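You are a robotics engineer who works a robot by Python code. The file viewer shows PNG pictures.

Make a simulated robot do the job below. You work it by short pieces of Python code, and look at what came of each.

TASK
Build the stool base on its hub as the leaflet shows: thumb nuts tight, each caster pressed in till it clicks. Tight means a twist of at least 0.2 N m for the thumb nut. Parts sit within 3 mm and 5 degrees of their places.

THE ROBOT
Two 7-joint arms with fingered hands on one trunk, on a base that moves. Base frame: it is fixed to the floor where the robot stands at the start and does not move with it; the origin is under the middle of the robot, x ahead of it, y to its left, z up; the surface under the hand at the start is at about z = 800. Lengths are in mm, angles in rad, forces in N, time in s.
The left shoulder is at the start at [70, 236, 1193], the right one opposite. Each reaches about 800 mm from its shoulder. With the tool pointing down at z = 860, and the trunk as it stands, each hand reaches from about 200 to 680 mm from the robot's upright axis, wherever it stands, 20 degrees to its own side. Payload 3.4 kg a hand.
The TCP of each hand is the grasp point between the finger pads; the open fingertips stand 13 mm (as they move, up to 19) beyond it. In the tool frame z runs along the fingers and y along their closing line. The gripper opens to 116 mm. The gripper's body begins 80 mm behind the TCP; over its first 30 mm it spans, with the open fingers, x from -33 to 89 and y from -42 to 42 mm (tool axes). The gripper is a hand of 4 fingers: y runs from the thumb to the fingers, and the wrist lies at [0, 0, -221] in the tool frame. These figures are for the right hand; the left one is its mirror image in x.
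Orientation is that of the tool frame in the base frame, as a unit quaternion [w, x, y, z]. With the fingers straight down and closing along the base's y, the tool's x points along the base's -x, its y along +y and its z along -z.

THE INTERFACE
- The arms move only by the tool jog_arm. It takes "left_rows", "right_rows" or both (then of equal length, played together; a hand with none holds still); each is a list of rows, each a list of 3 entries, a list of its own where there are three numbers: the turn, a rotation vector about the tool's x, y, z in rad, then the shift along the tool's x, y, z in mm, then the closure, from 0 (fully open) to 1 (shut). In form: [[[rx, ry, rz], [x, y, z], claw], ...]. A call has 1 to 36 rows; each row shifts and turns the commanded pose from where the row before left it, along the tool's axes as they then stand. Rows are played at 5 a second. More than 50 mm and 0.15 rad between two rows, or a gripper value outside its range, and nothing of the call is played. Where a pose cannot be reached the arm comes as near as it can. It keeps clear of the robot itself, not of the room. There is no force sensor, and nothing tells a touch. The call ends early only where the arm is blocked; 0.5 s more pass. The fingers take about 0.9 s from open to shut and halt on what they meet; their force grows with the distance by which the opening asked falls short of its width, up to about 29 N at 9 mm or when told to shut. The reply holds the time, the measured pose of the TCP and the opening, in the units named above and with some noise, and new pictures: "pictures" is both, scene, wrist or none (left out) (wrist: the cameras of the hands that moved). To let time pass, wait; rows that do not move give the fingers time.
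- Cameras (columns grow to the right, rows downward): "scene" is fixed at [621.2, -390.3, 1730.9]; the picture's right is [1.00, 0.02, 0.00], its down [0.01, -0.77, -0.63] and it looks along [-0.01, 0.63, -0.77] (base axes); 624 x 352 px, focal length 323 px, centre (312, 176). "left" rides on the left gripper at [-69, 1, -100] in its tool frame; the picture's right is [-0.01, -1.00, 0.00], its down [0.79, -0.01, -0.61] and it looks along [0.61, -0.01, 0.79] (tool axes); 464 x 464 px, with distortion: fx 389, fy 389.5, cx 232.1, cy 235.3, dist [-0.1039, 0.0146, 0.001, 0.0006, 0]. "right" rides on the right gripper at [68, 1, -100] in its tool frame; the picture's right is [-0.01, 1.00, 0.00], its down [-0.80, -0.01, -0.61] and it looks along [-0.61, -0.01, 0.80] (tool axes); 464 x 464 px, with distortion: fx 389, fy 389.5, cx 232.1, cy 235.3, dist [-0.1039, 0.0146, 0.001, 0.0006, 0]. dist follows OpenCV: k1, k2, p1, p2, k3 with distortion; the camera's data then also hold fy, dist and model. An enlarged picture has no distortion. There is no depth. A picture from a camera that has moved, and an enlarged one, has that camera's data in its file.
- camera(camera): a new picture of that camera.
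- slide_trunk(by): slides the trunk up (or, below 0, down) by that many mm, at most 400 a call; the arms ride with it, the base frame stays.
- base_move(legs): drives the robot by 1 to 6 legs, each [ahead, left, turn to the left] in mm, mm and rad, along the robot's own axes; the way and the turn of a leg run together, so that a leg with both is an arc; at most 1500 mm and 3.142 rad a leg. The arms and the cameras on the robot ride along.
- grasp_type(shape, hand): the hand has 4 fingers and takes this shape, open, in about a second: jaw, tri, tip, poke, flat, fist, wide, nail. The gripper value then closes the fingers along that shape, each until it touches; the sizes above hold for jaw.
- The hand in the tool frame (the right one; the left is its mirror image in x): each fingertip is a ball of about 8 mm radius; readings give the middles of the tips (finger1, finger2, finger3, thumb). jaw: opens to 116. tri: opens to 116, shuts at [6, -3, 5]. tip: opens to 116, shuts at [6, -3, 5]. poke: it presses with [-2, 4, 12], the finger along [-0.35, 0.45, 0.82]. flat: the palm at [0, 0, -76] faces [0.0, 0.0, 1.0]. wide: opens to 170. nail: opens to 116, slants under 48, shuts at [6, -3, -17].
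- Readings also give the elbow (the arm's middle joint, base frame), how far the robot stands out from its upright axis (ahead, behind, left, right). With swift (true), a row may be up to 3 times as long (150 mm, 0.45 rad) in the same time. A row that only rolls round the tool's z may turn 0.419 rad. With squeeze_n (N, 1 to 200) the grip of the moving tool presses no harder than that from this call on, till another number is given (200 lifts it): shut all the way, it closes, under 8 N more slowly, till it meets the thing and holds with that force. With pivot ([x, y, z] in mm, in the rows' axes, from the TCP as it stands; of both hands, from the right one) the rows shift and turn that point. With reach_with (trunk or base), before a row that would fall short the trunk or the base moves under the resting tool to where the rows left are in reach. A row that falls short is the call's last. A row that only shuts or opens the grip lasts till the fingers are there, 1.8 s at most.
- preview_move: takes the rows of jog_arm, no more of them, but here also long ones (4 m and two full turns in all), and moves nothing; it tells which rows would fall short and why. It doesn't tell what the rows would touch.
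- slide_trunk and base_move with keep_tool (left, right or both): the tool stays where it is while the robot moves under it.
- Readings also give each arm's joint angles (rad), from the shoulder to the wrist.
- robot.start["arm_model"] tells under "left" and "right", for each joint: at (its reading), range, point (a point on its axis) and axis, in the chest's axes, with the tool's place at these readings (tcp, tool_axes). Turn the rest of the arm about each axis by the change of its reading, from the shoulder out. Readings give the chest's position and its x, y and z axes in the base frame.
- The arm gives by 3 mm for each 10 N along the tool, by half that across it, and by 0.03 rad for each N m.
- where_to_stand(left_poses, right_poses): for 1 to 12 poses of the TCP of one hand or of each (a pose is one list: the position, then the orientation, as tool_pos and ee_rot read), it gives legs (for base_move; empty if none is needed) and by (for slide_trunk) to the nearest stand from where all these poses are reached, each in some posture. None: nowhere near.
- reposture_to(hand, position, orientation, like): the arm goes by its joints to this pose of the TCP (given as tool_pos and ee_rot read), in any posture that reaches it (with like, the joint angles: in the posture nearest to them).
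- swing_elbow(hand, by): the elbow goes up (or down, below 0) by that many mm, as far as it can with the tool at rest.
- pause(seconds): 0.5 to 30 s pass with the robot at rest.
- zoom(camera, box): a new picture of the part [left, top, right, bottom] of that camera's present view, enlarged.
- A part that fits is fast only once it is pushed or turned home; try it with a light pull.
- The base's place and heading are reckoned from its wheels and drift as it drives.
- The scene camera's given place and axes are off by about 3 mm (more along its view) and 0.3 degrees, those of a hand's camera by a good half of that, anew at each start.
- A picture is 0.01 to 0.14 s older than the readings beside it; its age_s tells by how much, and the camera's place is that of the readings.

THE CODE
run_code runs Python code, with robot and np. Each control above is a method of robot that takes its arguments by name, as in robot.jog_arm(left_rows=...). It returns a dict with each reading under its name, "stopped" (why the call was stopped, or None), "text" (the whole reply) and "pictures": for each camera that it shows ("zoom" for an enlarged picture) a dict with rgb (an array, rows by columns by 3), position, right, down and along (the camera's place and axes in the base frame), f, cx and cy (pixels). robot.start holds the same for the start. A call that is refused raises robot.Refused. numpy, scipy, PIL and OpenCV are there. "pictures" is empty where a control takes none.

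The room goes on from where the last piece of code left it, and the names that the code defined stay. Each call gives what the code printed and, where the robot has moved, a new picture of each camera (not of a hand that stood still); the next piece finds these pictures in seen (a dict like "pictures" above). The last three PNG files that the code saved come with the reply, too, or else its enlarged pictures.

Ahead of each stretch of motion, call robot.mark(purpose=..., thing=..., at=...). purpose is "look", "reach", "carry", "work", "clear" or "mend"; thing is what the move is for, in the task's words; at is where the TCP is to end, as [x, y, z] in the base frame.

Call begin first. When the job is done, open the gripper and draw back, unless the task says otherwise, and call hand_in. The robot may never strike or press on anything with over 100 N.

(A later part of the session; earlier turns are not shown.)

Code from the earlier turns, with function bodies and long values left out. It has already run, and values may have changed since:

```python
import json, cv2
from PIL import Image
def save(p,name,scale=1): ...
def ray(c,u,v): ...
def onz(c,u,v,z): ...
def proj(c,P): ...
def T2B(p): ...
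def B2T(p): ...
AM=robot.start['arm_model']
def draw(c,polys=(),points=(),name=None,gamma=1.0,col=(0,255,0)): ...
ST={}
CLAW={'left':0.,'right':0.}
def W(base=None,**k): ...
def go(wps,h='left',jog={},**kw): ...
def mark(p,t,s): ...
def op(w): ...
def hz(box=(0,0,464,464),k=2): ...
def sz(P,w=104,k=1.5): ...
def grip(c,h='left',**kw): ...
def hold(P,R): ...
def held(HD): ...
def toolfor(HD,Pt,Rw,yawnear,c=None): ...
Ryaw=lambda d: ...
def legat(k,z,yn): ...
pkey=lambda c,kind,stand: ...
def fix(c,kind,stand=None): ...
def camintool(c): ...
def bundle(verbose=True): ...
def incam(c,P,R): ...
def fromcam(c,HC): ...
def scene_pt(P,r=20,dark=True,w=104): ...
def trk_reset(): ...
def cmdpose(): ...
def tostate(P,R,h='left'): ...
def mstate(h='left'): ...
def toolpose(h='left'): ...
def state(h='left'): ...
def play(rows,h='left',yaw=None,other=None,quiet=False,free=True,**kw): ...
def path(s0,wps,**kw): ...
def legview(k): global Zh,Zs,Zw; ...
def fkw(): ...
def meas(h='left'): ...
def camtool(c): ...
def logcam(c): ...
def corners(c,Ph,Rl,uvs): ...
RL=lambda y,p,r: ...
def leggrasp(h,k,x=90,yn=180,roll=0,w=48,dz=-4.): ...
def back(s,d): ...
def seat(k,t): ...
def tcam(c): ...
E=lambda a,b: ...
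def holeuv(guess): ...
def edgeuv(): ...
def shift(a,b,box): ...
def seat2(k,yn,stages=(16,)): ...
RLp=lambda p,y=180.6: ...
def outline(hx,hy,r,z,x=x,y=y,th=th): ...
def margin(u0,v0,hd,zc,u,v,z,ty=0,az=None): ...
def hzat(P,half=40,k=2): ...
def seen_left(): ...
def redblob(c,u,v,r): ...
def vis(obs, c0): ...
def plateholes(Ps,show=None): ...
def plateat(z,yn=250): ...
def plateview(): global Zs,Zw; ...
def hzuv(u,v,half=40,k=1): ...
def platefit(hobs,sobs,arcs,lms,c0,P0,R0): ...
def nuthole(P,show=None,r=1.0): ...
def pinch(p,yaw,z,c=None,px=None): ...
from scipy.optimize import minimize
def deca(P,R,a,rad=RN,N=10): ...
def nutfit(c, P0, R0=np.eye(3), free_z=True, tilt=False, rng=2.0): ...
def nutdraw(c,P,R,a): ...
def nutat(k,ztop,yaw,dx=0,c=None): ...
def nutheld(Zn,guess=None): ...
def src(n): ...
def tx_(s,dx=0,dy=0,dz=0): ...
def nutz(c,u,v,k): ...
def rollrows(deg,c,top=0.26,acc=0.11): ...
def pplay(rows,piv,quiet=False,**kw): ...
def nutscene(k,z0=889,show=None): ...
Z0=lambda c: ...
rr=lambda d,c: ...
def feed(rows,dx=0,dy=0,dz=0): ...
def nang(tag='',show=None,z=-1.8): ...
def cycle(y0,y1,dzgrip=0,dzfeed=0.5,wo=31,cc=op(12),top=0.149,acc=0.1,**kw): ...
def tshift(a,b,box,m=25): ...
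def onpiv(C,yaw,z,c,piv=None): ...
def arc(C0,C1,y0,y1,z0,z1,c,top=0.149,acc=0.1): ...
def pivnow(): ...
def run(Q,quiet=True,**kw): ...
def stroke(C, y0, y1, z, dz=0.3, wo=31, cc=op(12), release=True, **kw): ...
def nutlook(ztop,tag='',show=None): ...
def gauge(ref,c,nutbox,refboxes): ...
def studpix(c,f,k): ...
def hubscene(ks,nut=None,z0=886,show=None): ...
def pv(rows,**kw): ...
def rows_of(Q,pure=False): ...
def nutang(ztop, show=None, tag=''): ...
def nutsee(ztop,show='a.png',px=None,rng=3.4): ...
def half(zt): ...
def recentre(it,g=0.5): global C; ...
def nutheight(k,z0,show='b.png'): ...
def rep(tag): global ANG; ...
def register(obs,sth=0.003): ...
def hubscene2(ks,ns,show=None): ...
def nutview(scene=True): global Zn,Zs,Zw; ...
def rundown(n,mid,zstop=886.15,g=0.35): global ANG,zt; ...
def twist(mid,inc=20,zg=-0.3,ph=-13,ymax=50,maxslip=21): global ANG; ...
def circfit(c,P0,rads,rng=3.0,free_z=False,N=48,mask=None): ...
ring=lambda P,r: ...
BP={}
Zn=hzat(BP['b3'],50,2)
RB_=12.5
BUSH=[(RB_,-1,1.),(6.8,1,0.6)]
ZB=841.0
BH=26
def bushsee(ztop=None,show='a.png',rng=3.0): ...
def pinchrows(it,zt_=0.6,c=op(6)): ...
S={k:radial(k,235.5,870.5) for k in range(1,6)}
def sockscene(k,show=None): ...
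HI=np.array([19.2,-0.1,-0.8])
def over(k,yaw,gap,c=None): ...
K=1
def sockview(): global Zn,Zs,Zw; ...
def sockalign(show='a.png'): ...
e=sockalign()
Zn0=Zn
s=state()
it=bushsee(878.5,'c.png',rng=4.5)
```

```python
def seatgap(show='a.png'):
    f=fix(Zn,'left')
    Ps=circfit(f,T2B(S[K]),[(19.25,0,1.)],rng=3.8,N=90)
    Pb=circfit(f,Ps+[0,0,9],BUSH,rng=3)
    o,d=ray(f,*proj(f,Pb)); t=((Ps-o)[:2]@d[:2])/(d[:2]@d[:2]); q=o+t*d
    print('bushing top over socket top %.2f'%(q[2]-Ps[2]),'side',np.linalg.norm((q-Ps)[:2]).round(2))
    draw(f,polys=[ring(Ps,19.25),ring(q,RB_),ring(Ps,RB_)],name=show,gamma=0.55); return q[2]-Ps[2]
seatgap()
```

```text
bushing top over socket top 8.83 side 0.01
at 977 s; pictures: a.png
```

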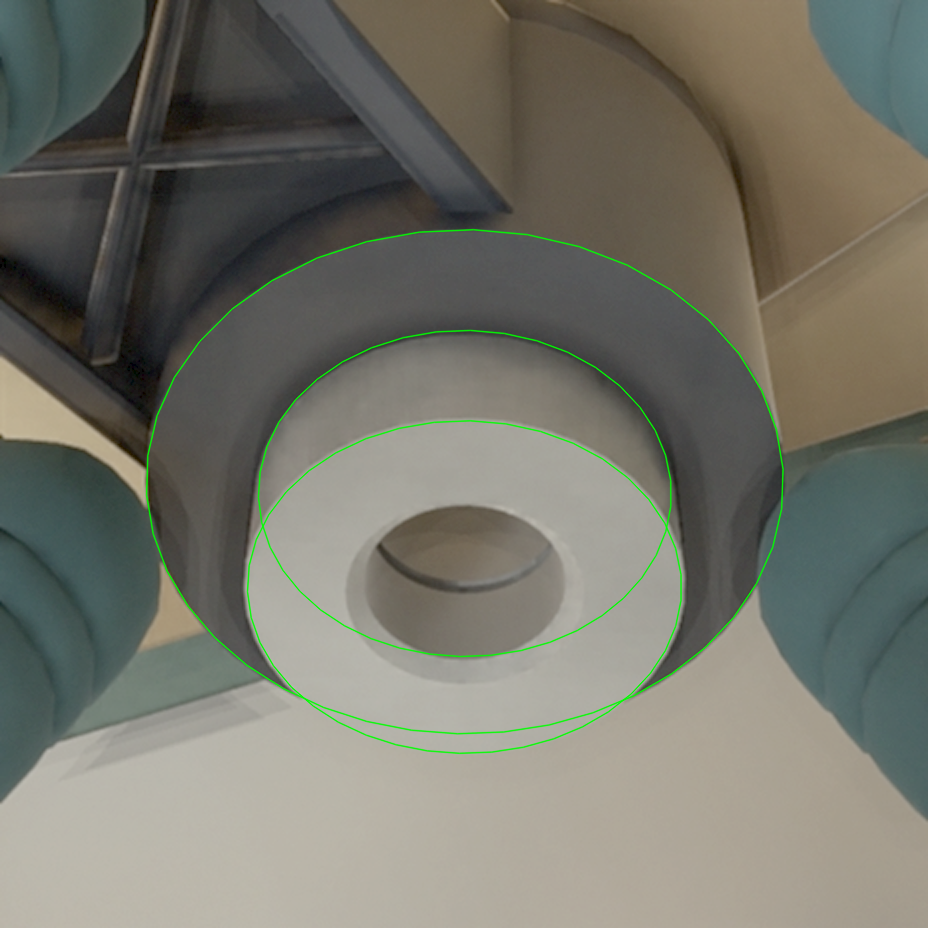

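```python
for n in ('b1','b2','b4','b5'):
    P0=BP[n].copy(); P0[2]=ZB; c=sz(P0,w=24,k=1); BP[n]=circfit(fix(c,'scene'),P0,BUSH); print(n,B2T(BP[n]))
ims=[]
for k in (3,4,5):
    S[k],im=sockscene(k); ims.append(im[:,130:500])
Image.fromarray(np.hstack(ims)).save('c.png')
def reachbush(n,yaw,via=()):
    g=onpiv(B2T(BP[n])[:2],yaw,ZB+0.6,op(34)); s=state(); mark('reach','bushing',g)
    go([W(s,dz=32)]+list(via)+[W(g,z=912,dyaw=np.sign(s[3]-yaw)*2),W(g,z=862),g],vmax=40,blend=26,acc=10)
    return bushsee(ZB)
it=reachbush('b2',258)
```

```text
b1 [ 534.08 -127.95  841.  ]
b2 [ 586.17 -145.83  841.  ]
b4 [ 601.92 -203.98  841.  ]
b5 [ 643.6  -408.77  841.  ]
S 3 [604.86 105.75 870.5 ] [ 3.07 -1.59  0.  ]
S 4 [518.56 368.15 870.5 ] [-1.09 -3.57  0.  ]
S 5 [741.02 531.84 870.5 ] [-4.68  0.29  0.  ]
t 982.2 rows 21 cmd [ 589.82 -127.48  841.66  257.94    0.      0.04] meas-cmd [-0.87 -1.09  0.44  0.01 -0.18  0.11] grip 33.0 
   q [ 0.88  0.59 -0.99  1.49 -2.14  1.65  1.55] elbowT [ 623.  174. 1056.] chest 1194.8
t 982.2 intool [17.4  1.   0.6]
at 982 s; pictures: scene, left, c.png, a.png
```

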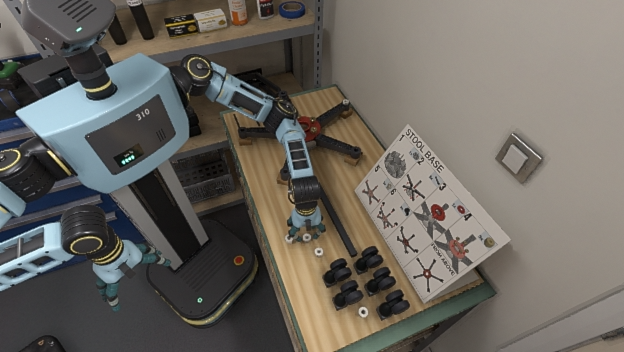

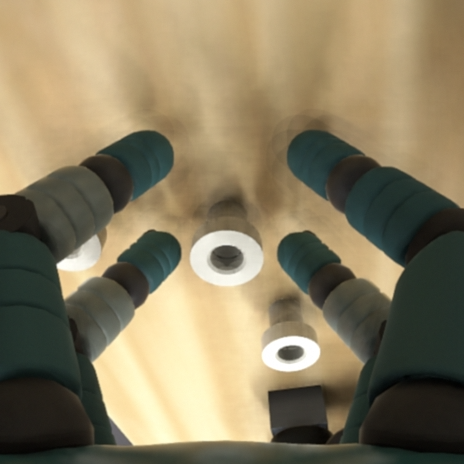

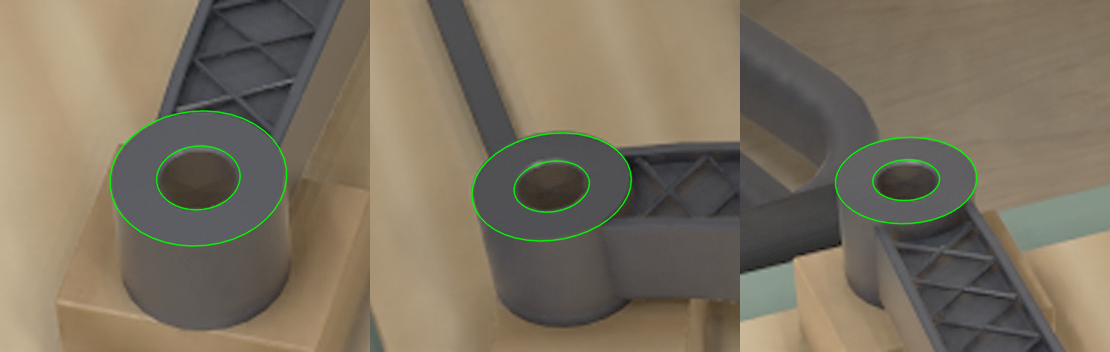

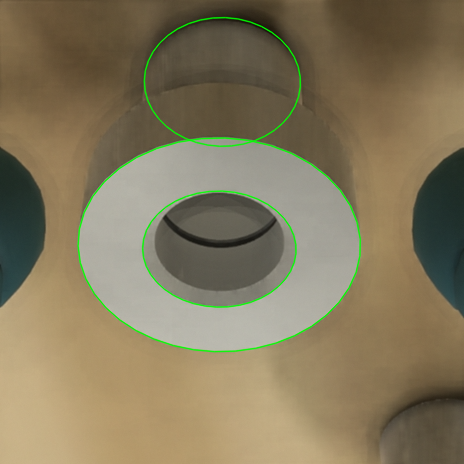

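```python
def takebush(k,yaw,via=()):
    global K,HI,e
    play(pinchrows(it),squeeze_n=14); print(ST['left_fingertips'])
    tips=np.array(ST['left_fingertips']); w=tips[1,1]-tips[2,1]; assert 30<w<39,w
    HI=np.array([19.2,-0.1,-0.3]); K=k; s1=over(k,yaw,6); s=state(); mark('carry','bushing',W(s1,dz=-16))
    go([W(s,dz=12),W(s,z=925,dyaw=np.sign(yaw-s[3])*5,dv=20)]+[W(v,c=s[6]) for v in via]+[W(s1,z=928,dyaw=-np.sign(yaw-s[3])*3),s1],vmax=40,blend=30,acc=8)
    print(ST['left_fingertips']); sockview(); e=sockalign()
takebush(5,340,via=[np.array([735,230,930,305,0,0,0])])
```

```text
t 987.6 rows 3 cmd [ 589.02 -125.78  841.78  257.93    0.      0.06] meas-cmd [ 0.65  0.17  0.92  0.02 -0.18  0.08] grip 17.7 
   q [ 0.88  0.6  -0.99  1.5  -2.14  1.65  1.55] elbowT [ 628.  177. 1054.] chest 1194.8
[[-18.5, 4.8, -1.1], [19.1, 16.3, 3.6], [19.6, -17.6, 4.0], [-19.3, -7.7, 1.2]]
t 994.0 rows 24 cmd [722.89 538.09 902.4  339.97   0.04   0.01] meas-cmd [ 0.58 -0.57  0.5  -0.08  0.19 -0.01] grip 17.7 
   q [ 0.87  2.51 -1.87  1.77 -1.01  0.83  1.22] elbowT [ 489.  509. 1316.] chest 1193.1
[[-18.5, 4.8, -1.1], [19.1, 16.3, 3.6], [19.6, -17.6, 4.0], [-19.3, -7.7, 1.2]]
socket from the bushing end, tool axes [1.6  1.4  7.72] bush intool [19.2 -0.1 -0.3]
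at 995 s; pictures: scene, left, b.png, a.png
```

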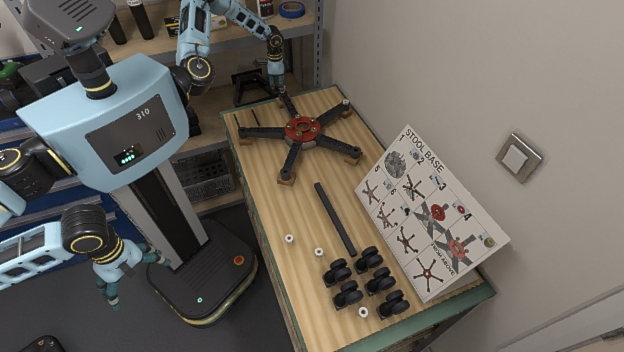

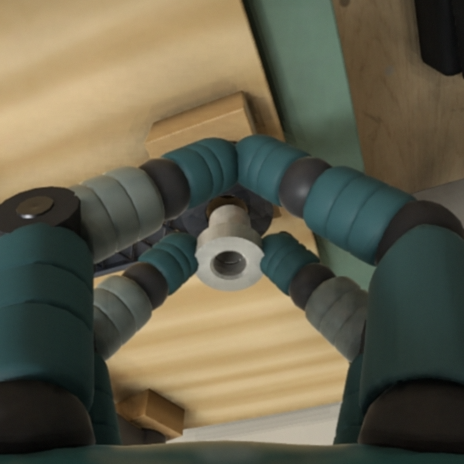

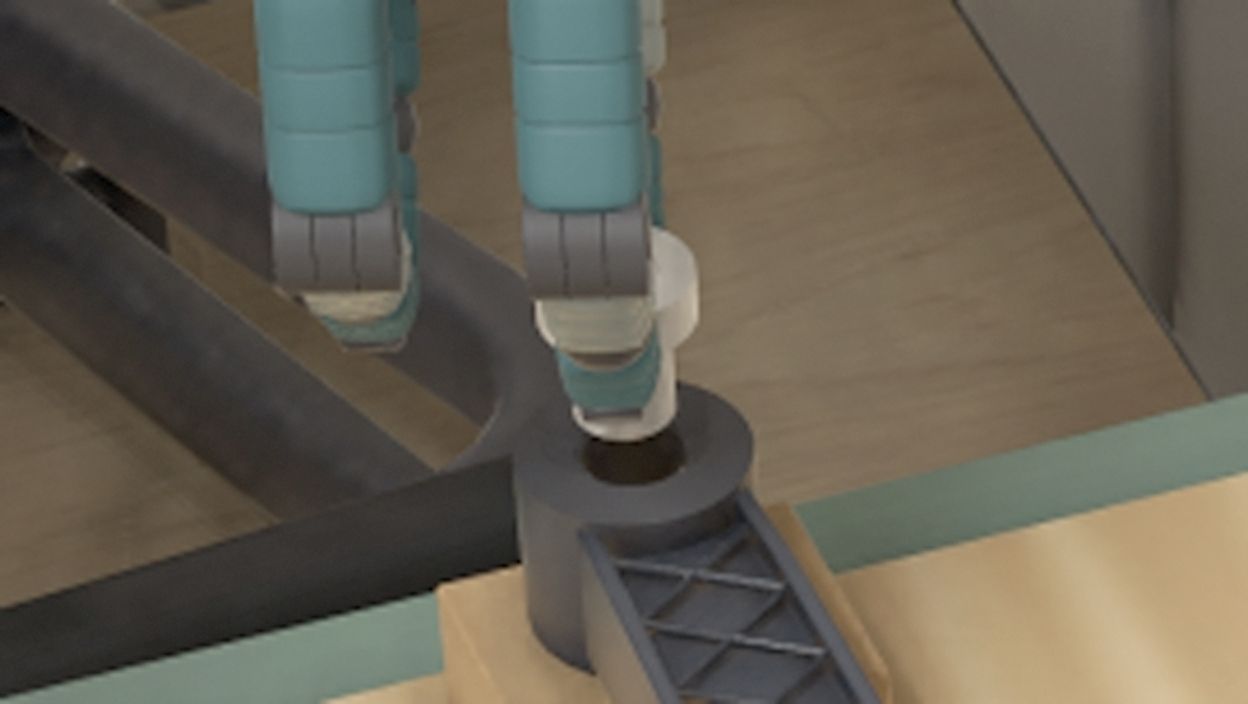

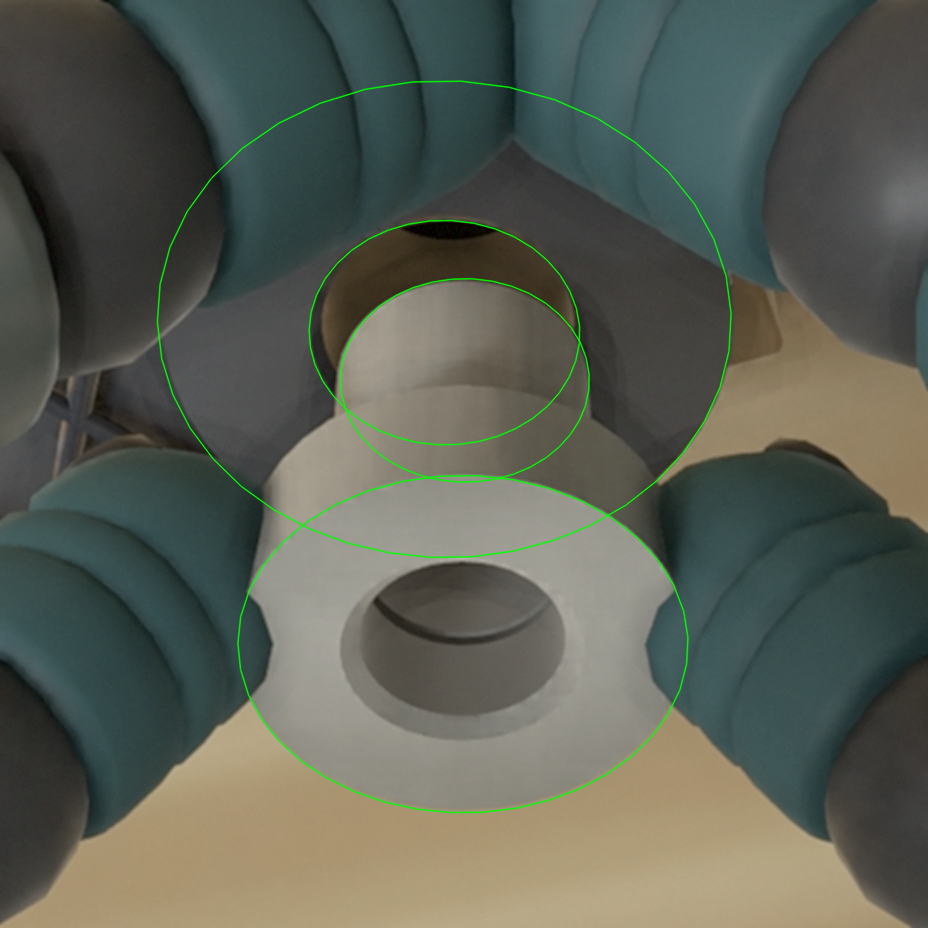

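```python
def setbush(dx,dy,gap):
    global Zn0
    s=state(); Zn0=Zn; go([tx_(s,dx,dy,gap-3),tx_(s,dx,dy,gap+9.5)],vmax=4.5,blend=1,acc=4.5,jog=dict(free=False))
    c=hzuv(230,235,75,2); sh=tshift(Zn0,c,(340,550,590,750),m=60); print('shift in hand',sh); assert max(abs(sh[0]),abs(sh[1]))<25 and sh[2]>0.9
    grip(op(33),quiet=True); sockview(); return seatgap()
setbush(1.35,1.0,7.2)
```

```text
t 998.4 rows 4 cmd [723.77 536.72 885.7  339.97   0.04   0.01] meas-cmd [ 0.35  1.06  0.7  -0.08  0.19 -0.01] grip 13.4 
   q [ 0.88  2.47 -1.9   1.76 -1.02  0.79  1.23] elbowT [ 497.  511. 1315.] chest 1193.1
shift in hand (np.float32(-1.32), np.float32(5.9), 0.99)
bushing top over socket top 8.34 side 0.37
at 1000 s; pictures: scene, left, b.png, a.png
```

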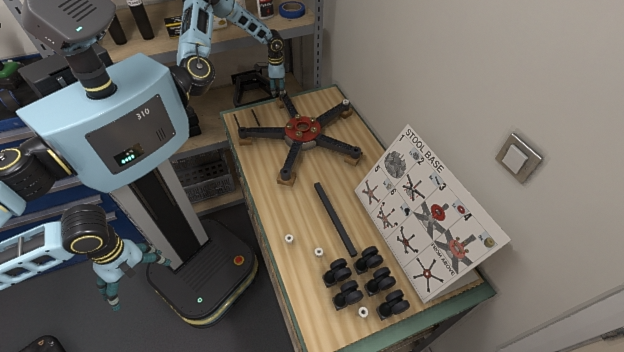

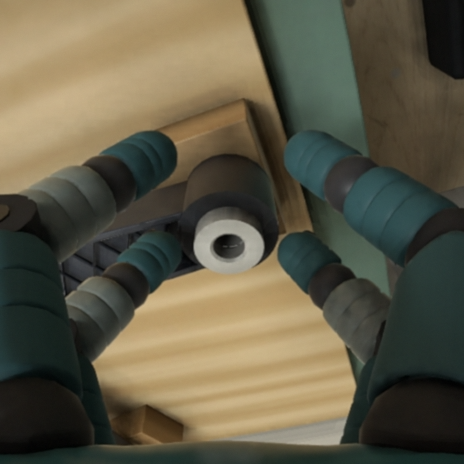

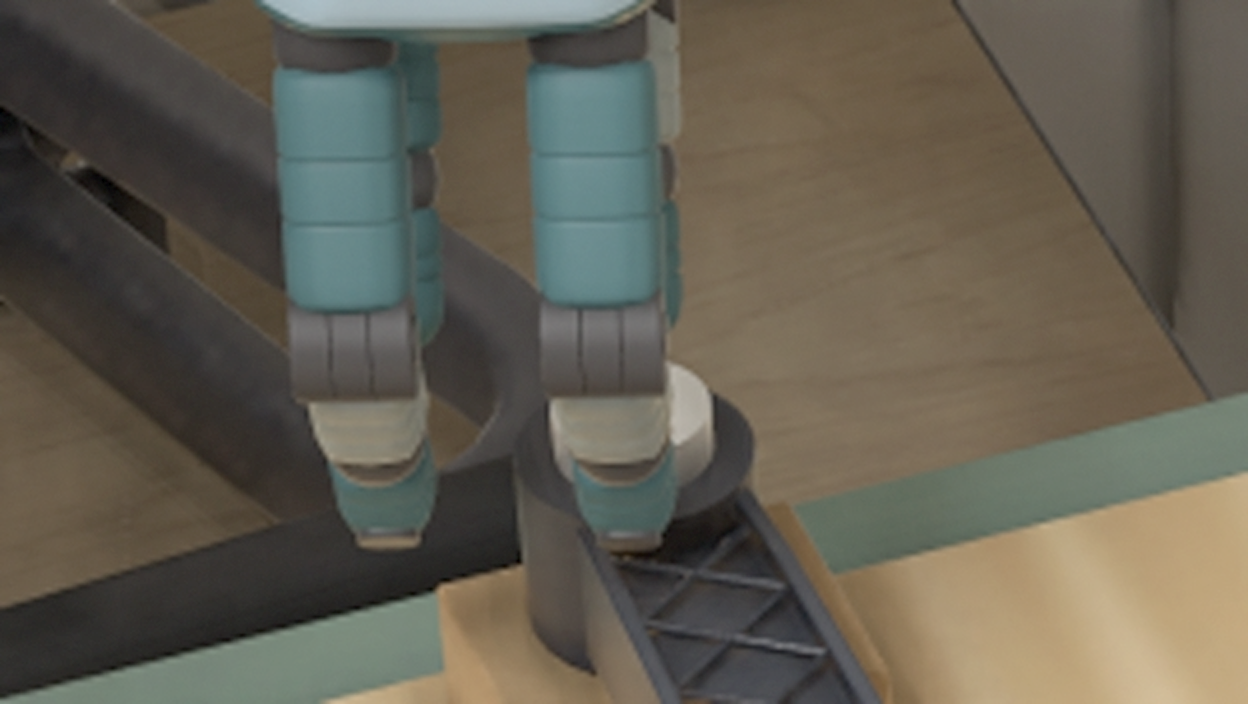

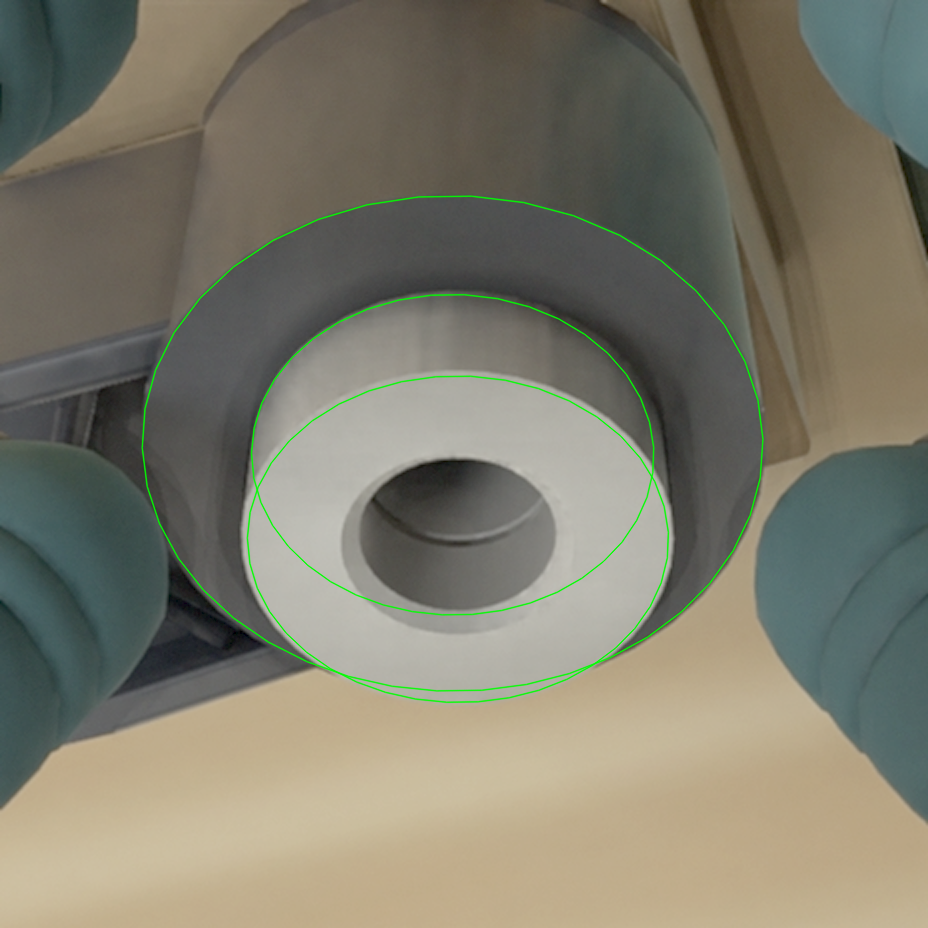

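```python
it=reachbush('b4',262,via=[np.array([735,230,918,305,0,0,op(34)])])
```

```text
t 1005.5 rows 24 cmd [ 604.41 -185.07  841.64  261.99   -0.02   -0.  ] meas-cmd [-0.44  0.42  0.56  0.04 -0.11 -0.18] grip 33.7 
   q [ 1.    0.38 -0.99  1.12 -2.19  1.61  1.48] elbowT [ 597.  120. 1070.] chest 1195.6
t 1005.5 intool [17.7 -0.1  1.3]
at 1006 s; pictures: scene, left, a.png
```

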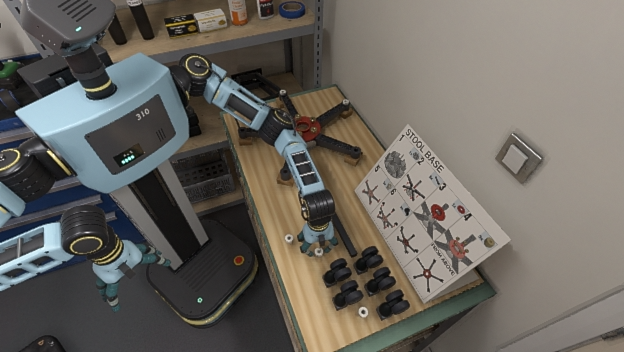

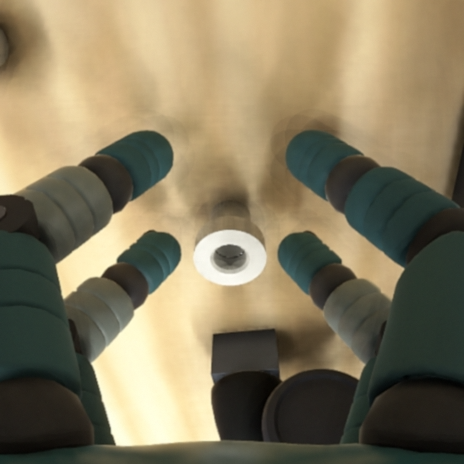

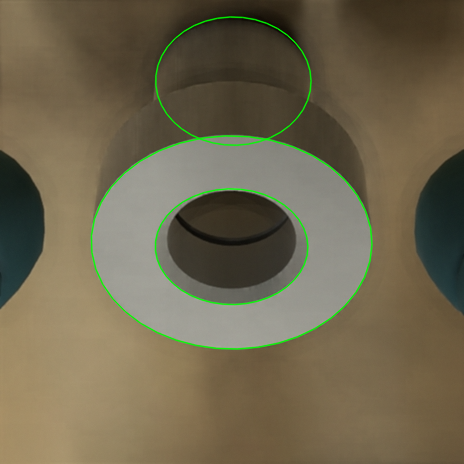

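```python
ZC1=hz((190,310,380,464),2); ZC1=fix(ZC1,'left')
takebush(2,275,via=[np.array([740,50,928,270,0,0,0])])
```

```text
t 1007.4 rows 3 cmd [ 604.43 -183.77  841.04  262.     -0.04   -0.01] meas-cmd [-0.97  0.74  0.36  0.04 -0.1  -0.18] grip 6.6 
   q [ 1.    0.39 -0.99  1.14 -2.18  1.62  1.48] elbowT [ 597.  120. 1065.] chest 1195.6
[[-18.9, 6.9, 2.6], [18.8, 8.6, 2.7], [18.7, -7.9, 3.1], [-19.6, -8.5, 3.0]]
Traceback (most recent call last):
  File "code181", line 2, in <module>
    takebush(2,275,via=[np.array([740,50,928,270,0,0,0])])
    ~~~~~~~~^^^^^^^^^^^^^^^^^^^^^^^^^^^^^^^^^^^^^^^^^^^^^^
  File "code178", line 4, in takebush
    tips=np.array(ST['left_fingertips']); w=tips[1,1]-tips[2,1]; assert 30<w<39,w
                                                                        ^^^^^^^
AssertionError: 16.5
at 1007 s; pictures: scene, left, 1046_zoom.png
```

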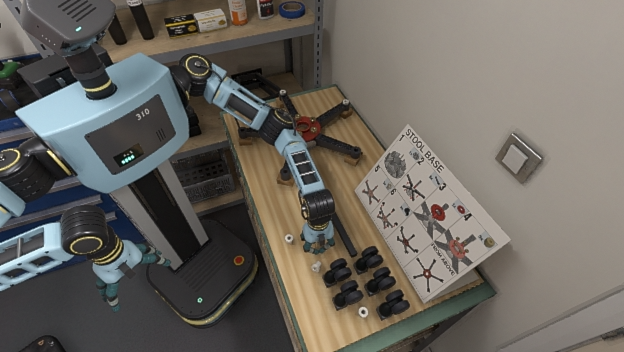

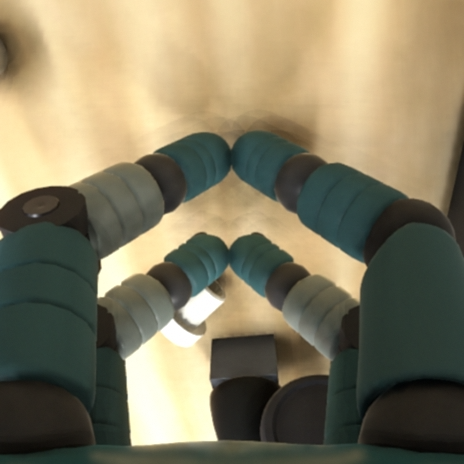

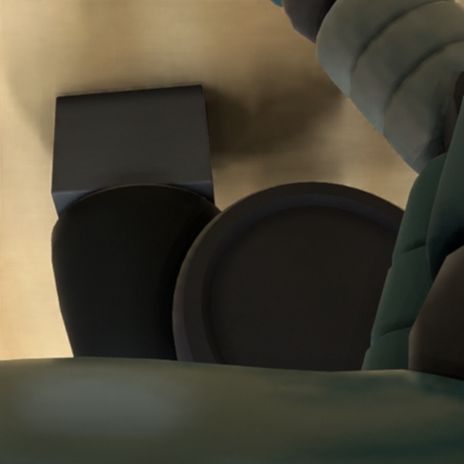

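```python
Zs=sz(T2B([580,-245,828]),w=40,k=2); save(Zs,'a.png')
Zn=hzuv(195,315,60,2); save(Zn,'b.png'); print(ST['t'])
Zs2=sz(T2B([580,-245,828]),w=40,k=2); print(tshift(Zs,Zs2,(500,250,750,480),m=40))
```

```text
1007.4
(np.float32(-0.0), np.float32(0.01), 1.0)
at 1007 s; pictures: a.png, b.png
```

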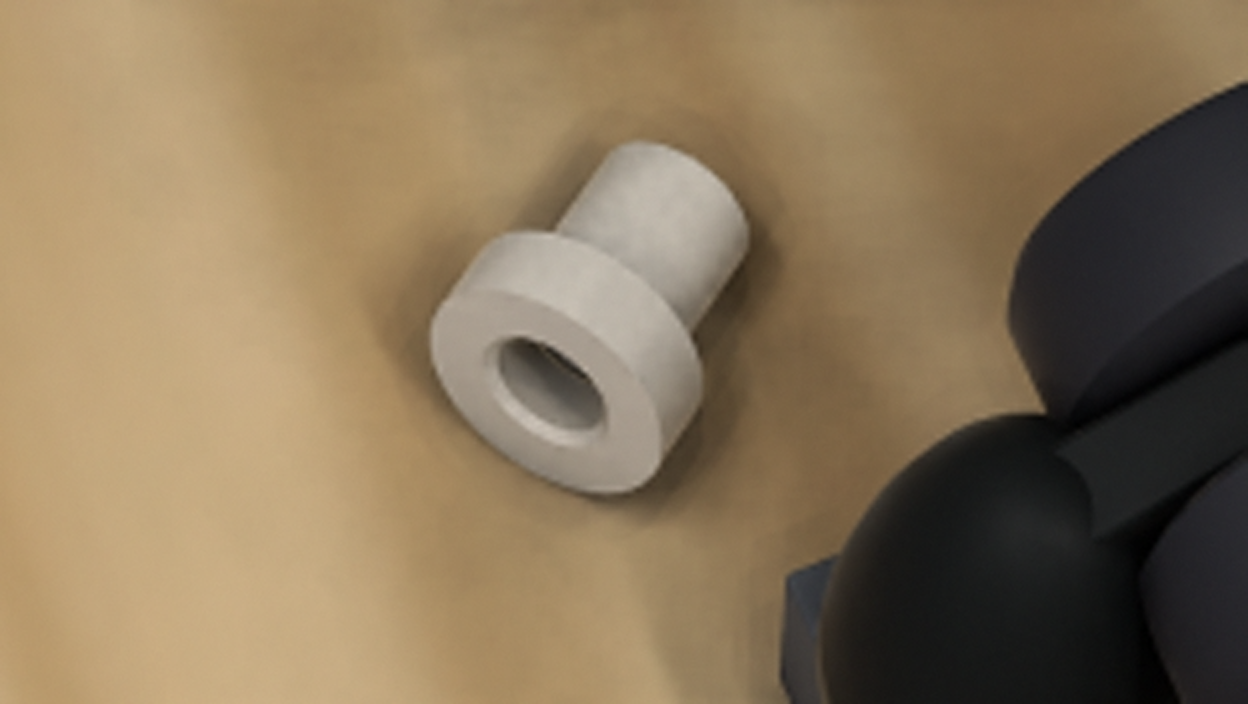

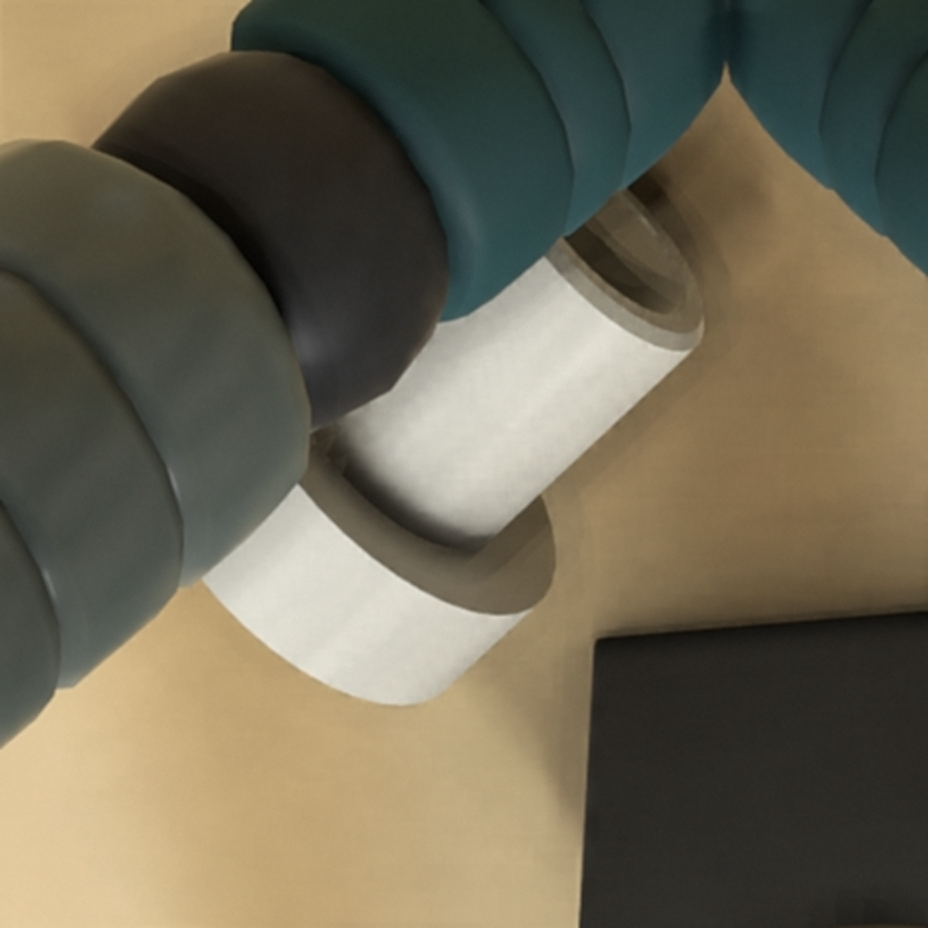

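```python
fs=fix(Zs,'scene'); fh=fix(Zn,'left')
def bushmodel(P,ax):
    # P: middle of the flange's face, ax: from the body's end to the flange
    ax=ax/np.linalg.norm(ax); e1=np.cross(ax,[0,0,1.]) if abs(ax[2])<0.99 else np.array([1.,0,0]); e1=e1-ax*(e1@ax); e1/=np.linalg.norm(e1); R=np.c_[e1,np.cross(ax,e1),ax]
    return [deca(P,R,0,12.5,40),deca(P,R,0,6.8,40),deca(P-8*ax,R,0,12.5,40),deca(P-25.2*ax,R,0,8,40)]
def edgefit(cams,model,x0,steps,sig=(0.5,0.2),prior=None):
    Gs=[]
    for c in cams:
        im=np.log(c['rgb'].astype(np.float32)+8); pxmm=c['f']/np.linalg.norm(model(x0)[0][0]-c['position']); gg=[]
        for s_ in sig:
            g=cv2.GaussianBlur(im,(0,0),max(0.8,s_*pxmm)); gg.append((cv2.Sobel(g,cv2.CV_32F,1,0),cv2.Sobel(g,cv2.CV_32F,0,1)))
        Gs.append(gg)
    def score(x,l):
        tot=0; M=model(x)
        for c,gg in zip(cams,Gs):
            G=gg[l]
            for Pl in M:
                uv=proj(c,Pl); e=np.diff(uv,axis=0); n=np.c_[e[:,1],-e[:,0]]; n/=np.linalg.norm(n,axis=1)[:,None]+1e-9; p=(uv[1:]+uv[:-1])/2
                mx=p[:,0].astype(np.float32)[None]; my=p[:,1].astype(np.float32)[None]
                g=cv2.remap(G[0],mx,my,cv2.INTER_LINEAR)[0]*n[:,:1]+cv2.remap(G[1],mx,my,cv2.INTER_LINEAR)[0]*n[:,1:]
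                tot+=np.sqrt(np.abs(g).sum(1)+1e-3).mean()
        return -tot+(0 if prior is None else prior(x))
    x=np.array(x0,float)
    for l in range(len(sig)):
        x=minimize(lambda x:score(x,l),x,method='Nelder-Mead',options=dict(initial_simplex=np.vstack([x,x+np.diag(steps)/(1+2*l)]),xatol=0.02,fatol=1e-5,maxfev=500)).x
    return x
def lying(x,el=14.6):
    a=np.radians(x[2]); e=np.radians(el); ax=T2B([np.cos(a)*np.cos(e),np.sin(a)*np.cos(e),np.sin(e)])
    return T2B([x[0],x[1],815.3+12.5*np.cos(e)+8*np.sin(e)]),ax
p=B2T(onz(fs,547,392,829.4)); q=B2T(onz(fs,675,205,823)); print(p,q,np.degrees(np.arctan2(*(p-q)[1::-1]))%360)
x=edgefit([fs],lambda x:bushmodel(*lying(x)),[p[0],p[1],np.degrees(np.arctan2(*(p-q)[1::-1]))%360],[1,1,4]); print(x); LX=x
hold_=lambda cu,cv:[np.array([T2B([cu+a*15.75,cv+b*15.75,z]) for a,b in [(-1,-1),(-1,1),(1,1),(1,-1),(-1,-1)]]) for z in (815.3,839.5)]
draw(fs,polys=bushmodel(*lying(x))+hold_(599.7,-290),name='a.png'); draw(fh,polys=bushmodel(*lying(x))+hold_(599.7,-290),name='b.png',gamma=0.7)
print(np.array(AM['left']['range']).round(2))
```

```text
[ 571.6  -246.36  829.4 ] [ 591.16 -231.14  823.  ] 217.89060022253895
[ 571.46 -246.25  217.11]
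[[-1.15  2.97]
 [-0.4   2.57]
 [-2.57  2.57]
 [ 0.03  2.51]
 [-2.86  2.86]
 [-2.01  2.01]
 [-3.    3.  ]]
at 1007 s; pictures: a.png, b.png
```

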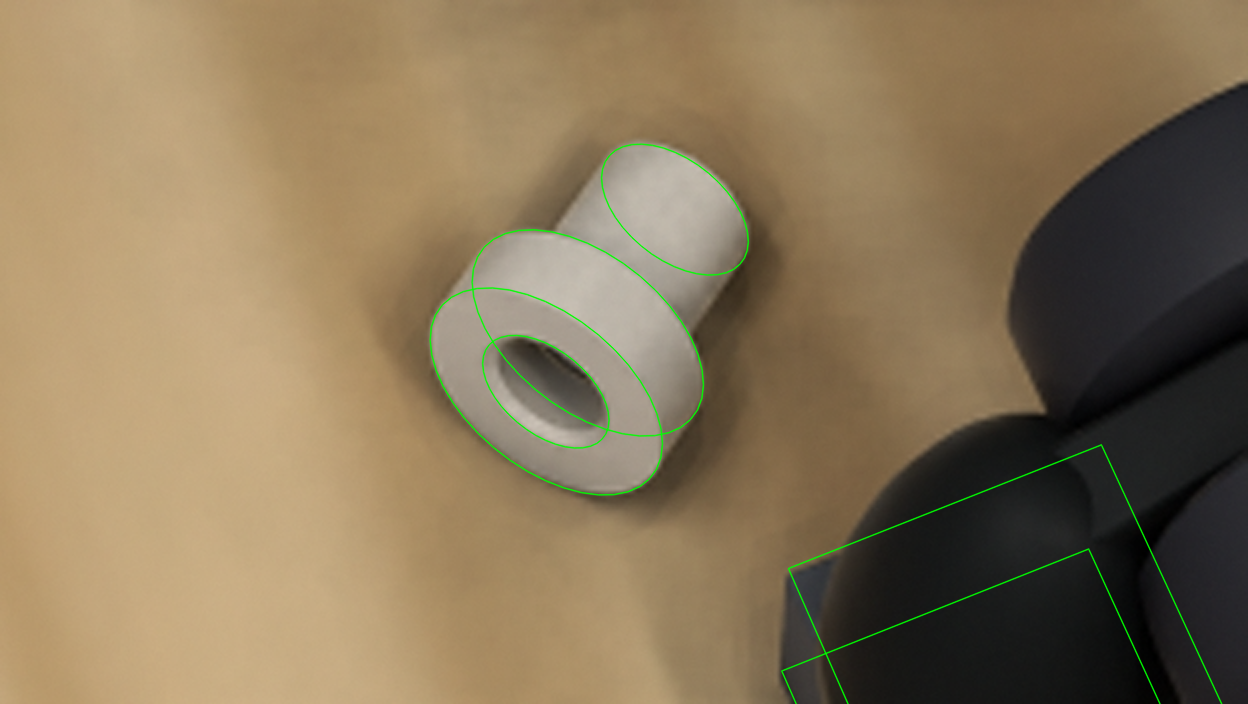

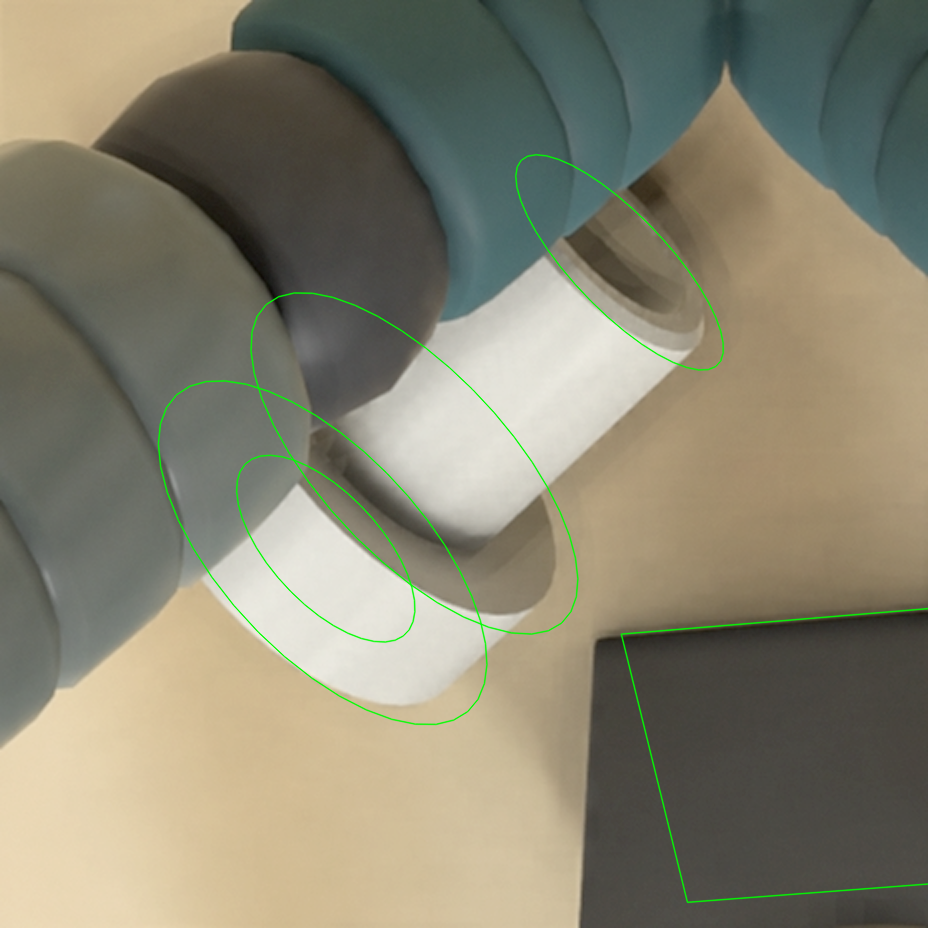

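```python
Pf,ax=lying(LX); M=B2T(Pf-13*ax); print(M)
yw=LX[2]+90; g=onpiv(M[:2],yw,832.6,op(36)); s=state()
mark('mend','bushing',g)
go([W(s,z=868,c=op(20),dyaw=12,dv=-6),W(g,z=866,dyaw=-4),W(g,z=852)],vmax=20,blend=12,acc=8,jog=dict(squeeze_n=5))
Zn=hzuv(230,235,75,2); fh=fix(Zn,'left')
x=edgefit([fh],lambda x:bushmodel(*lying(x)),LX,[1,1,2]); print(x,x-LX); draw(fh,polys=bushmodel(*lying(x)),name='a.png',gamma=0.7)
Pt,Rt=camtool(Zn); Pc,Rc=toolpose(); Pf,ax=lying(x); it=Rt.T@(Pf-13*ax-Pt); print(it); N=B2T(Pc+Rc@it)[:2]; print(N)
```

```text
[ 581.5  -238.66  826.14]
t 1009.6 rows 8 cmd [ 569.64 -223.59  852.02  307.09    0.02   -0.  ] meas-cmd [-1.36  0.35  0.28 -0.08  0.06 -0.14] grip 36.2 
   q [ 1.04  0.19 -0.94  0.94 -2.29  1.64  2.25] elbowT [ 558.   82. 1074.] chest 1195.6
[ 568.41 -242.72  216.86] [-3.06  3.52 -0.25]
[16.43  0.24 25.39]
[ 579.36 -236.83]
at 1010 s; pictures: scene, left, a.png
```

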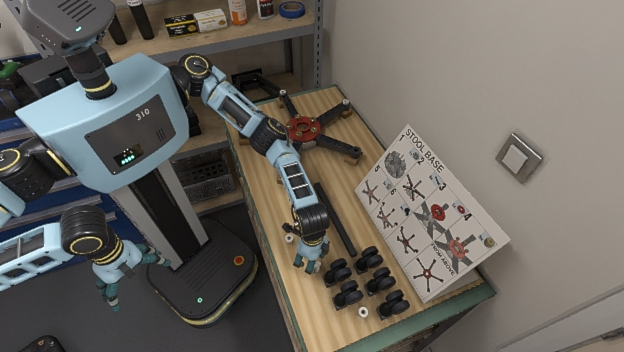

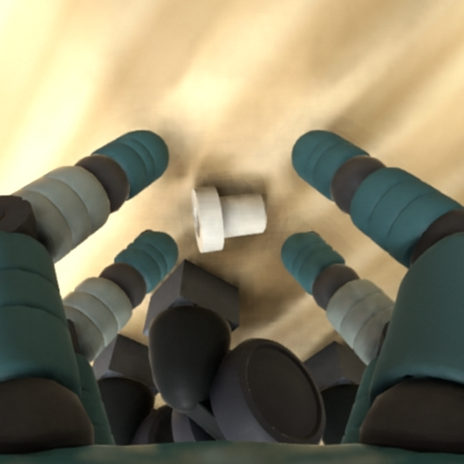

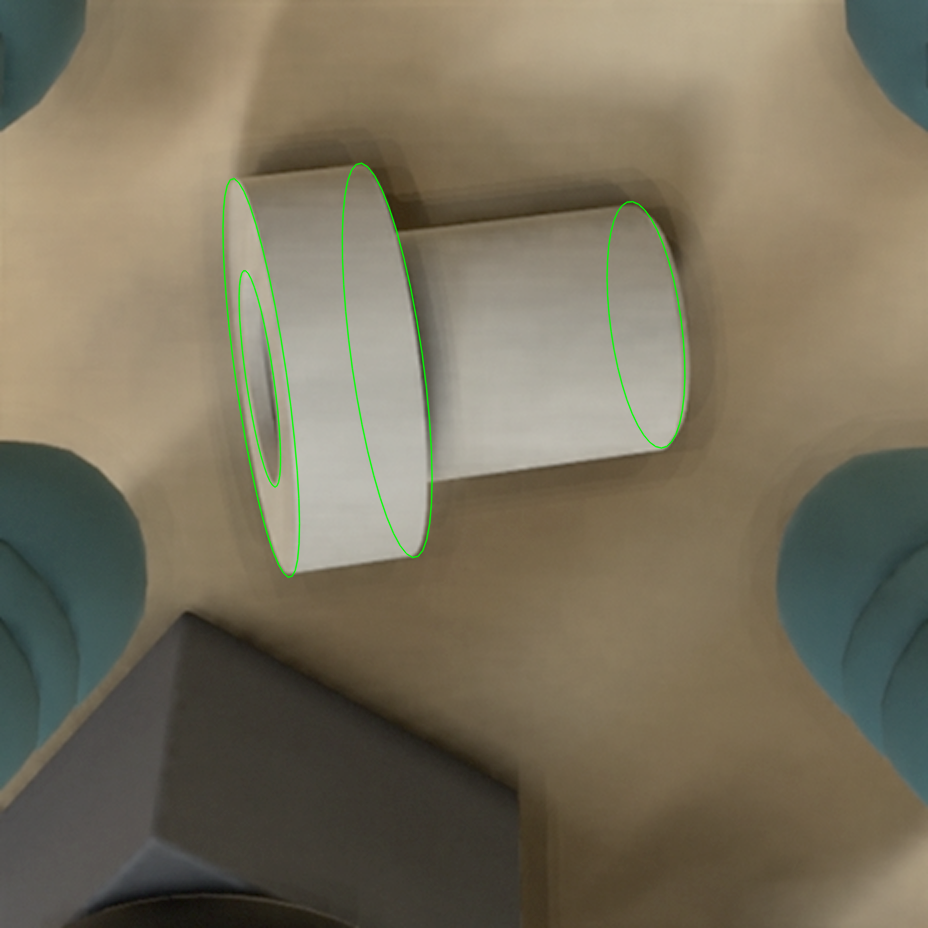

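```python
ZC2=fix(hz((110,240,370,464),2),'left'); ZC2w=fix(hz(),'left')
g=onpiv(N,yw,833.0,op(36)); go([g],vmax=9,acc=5,jog=dict(free=False))
Zn=hzuv(230,250,75,2); fh=fix(Zn,'left'); Pt,Rt=camtool(Zn)
def lying3(x):
    P,ax=lying(x); return P+(P-fh['position'])/abs((P-fh['position'])[2])*x[3],ax
x=edgefit([fh],lambda x:bushmodel(*lying3(x)),np.r_[x[:3],0],[1,1,2,1]); print(x); draw(fh,polys=bushmodel(*lying3(x)),name='a.png',gamma=0.7)
Pf,ax=lying3(x); print(Rt.T@(Pf-13*ax-Pt)); Pf,ax=lying(x); print(Rt.T@(Pf-13*ax-Pt),B2T(Pt))
```

```text
t 1010.9 rows 4 cmd [ 567.83 -221.69  833.02  307.09    0.02   -0.  ] meas-cmd [ 0.07  0.89 -1.32 -0.08  0.15 -0.28] grip 36.2 
   q [ 1.02  0.18 -0.95  0.92 -2.29  1.59  2.24] elbowT [ 554.   82. 1067.] chest 1195.6
[ 569.79 -244.36  217.02   -0.02]
[18.95 -0.13  6.98]
[18.97 -0.12  7.01] [ 568.33 -221.74  833.22]
at 1011 s; pictures: scene, left, a.png
```

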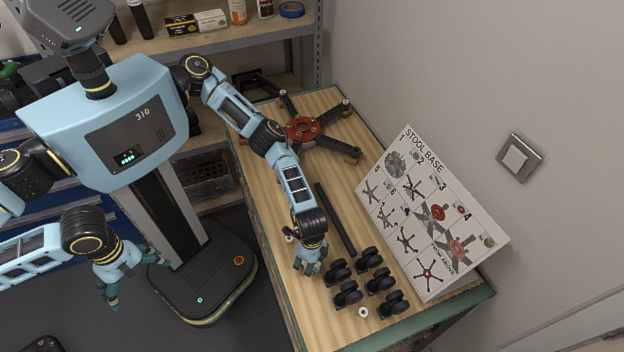

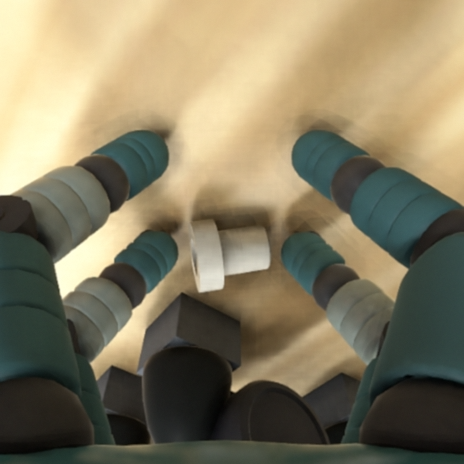

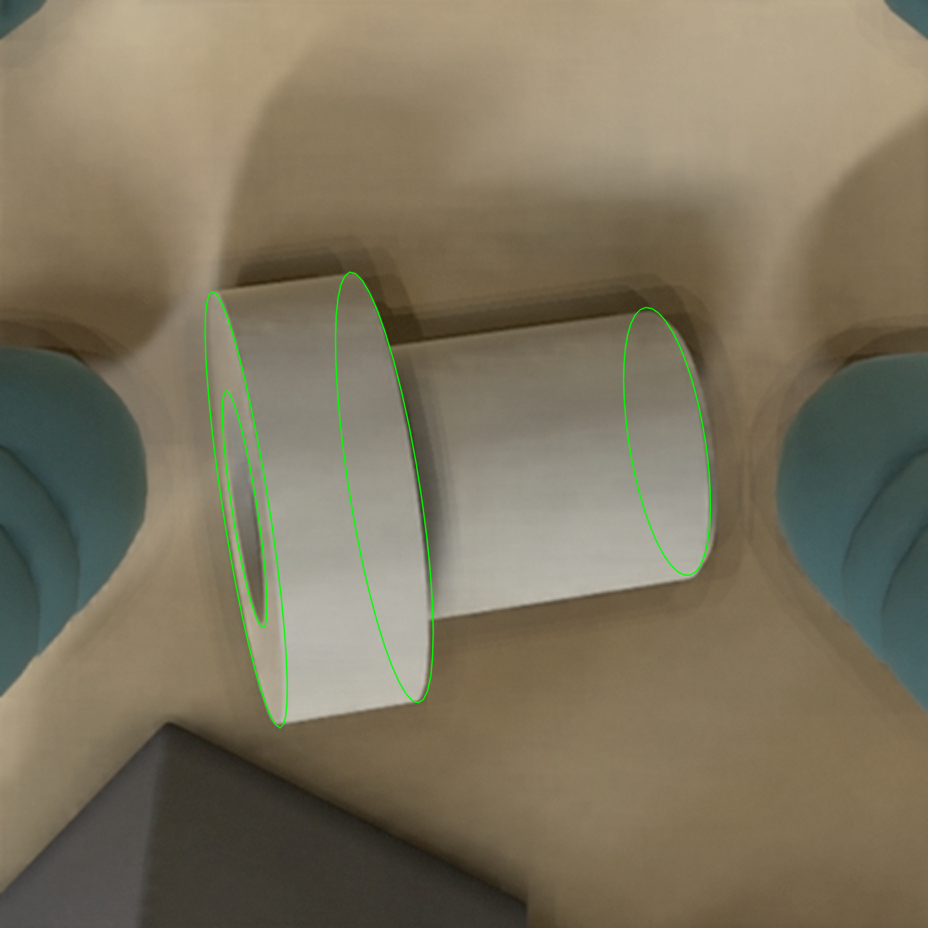

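```python
play([[[0,0,0],[0,0,1.1],CLAW['left']],Z0(1.0),Z0(1.0)],squeeze_n=5,free=False); print(ST['left_fingertips'])
Zn=hzuv(230,250,75,2); save(Zn,'a.png')
```

```text
t 1013.1 rows 3 cmd [ 567.83 -221.69  831.92  307.09    0.02   -0.  ] meas-cmd [-0.52  0.27  0.28 -0.08  0.06 -0.14] grip 4.5 
   q [ 1.02  0.18 -0.95  0.91 -2.29  1.59  2.24] elbowT [ 555.   82. 1069.] chest 1195.6
[[-18.9, 5.4, 4.0], [19.1, 16.8, 5.0], [19.7, -16.4, 5.7], [-19.2, -6.2, 4.2]]
at 1013 s; pictures: scene, left, a.png
```

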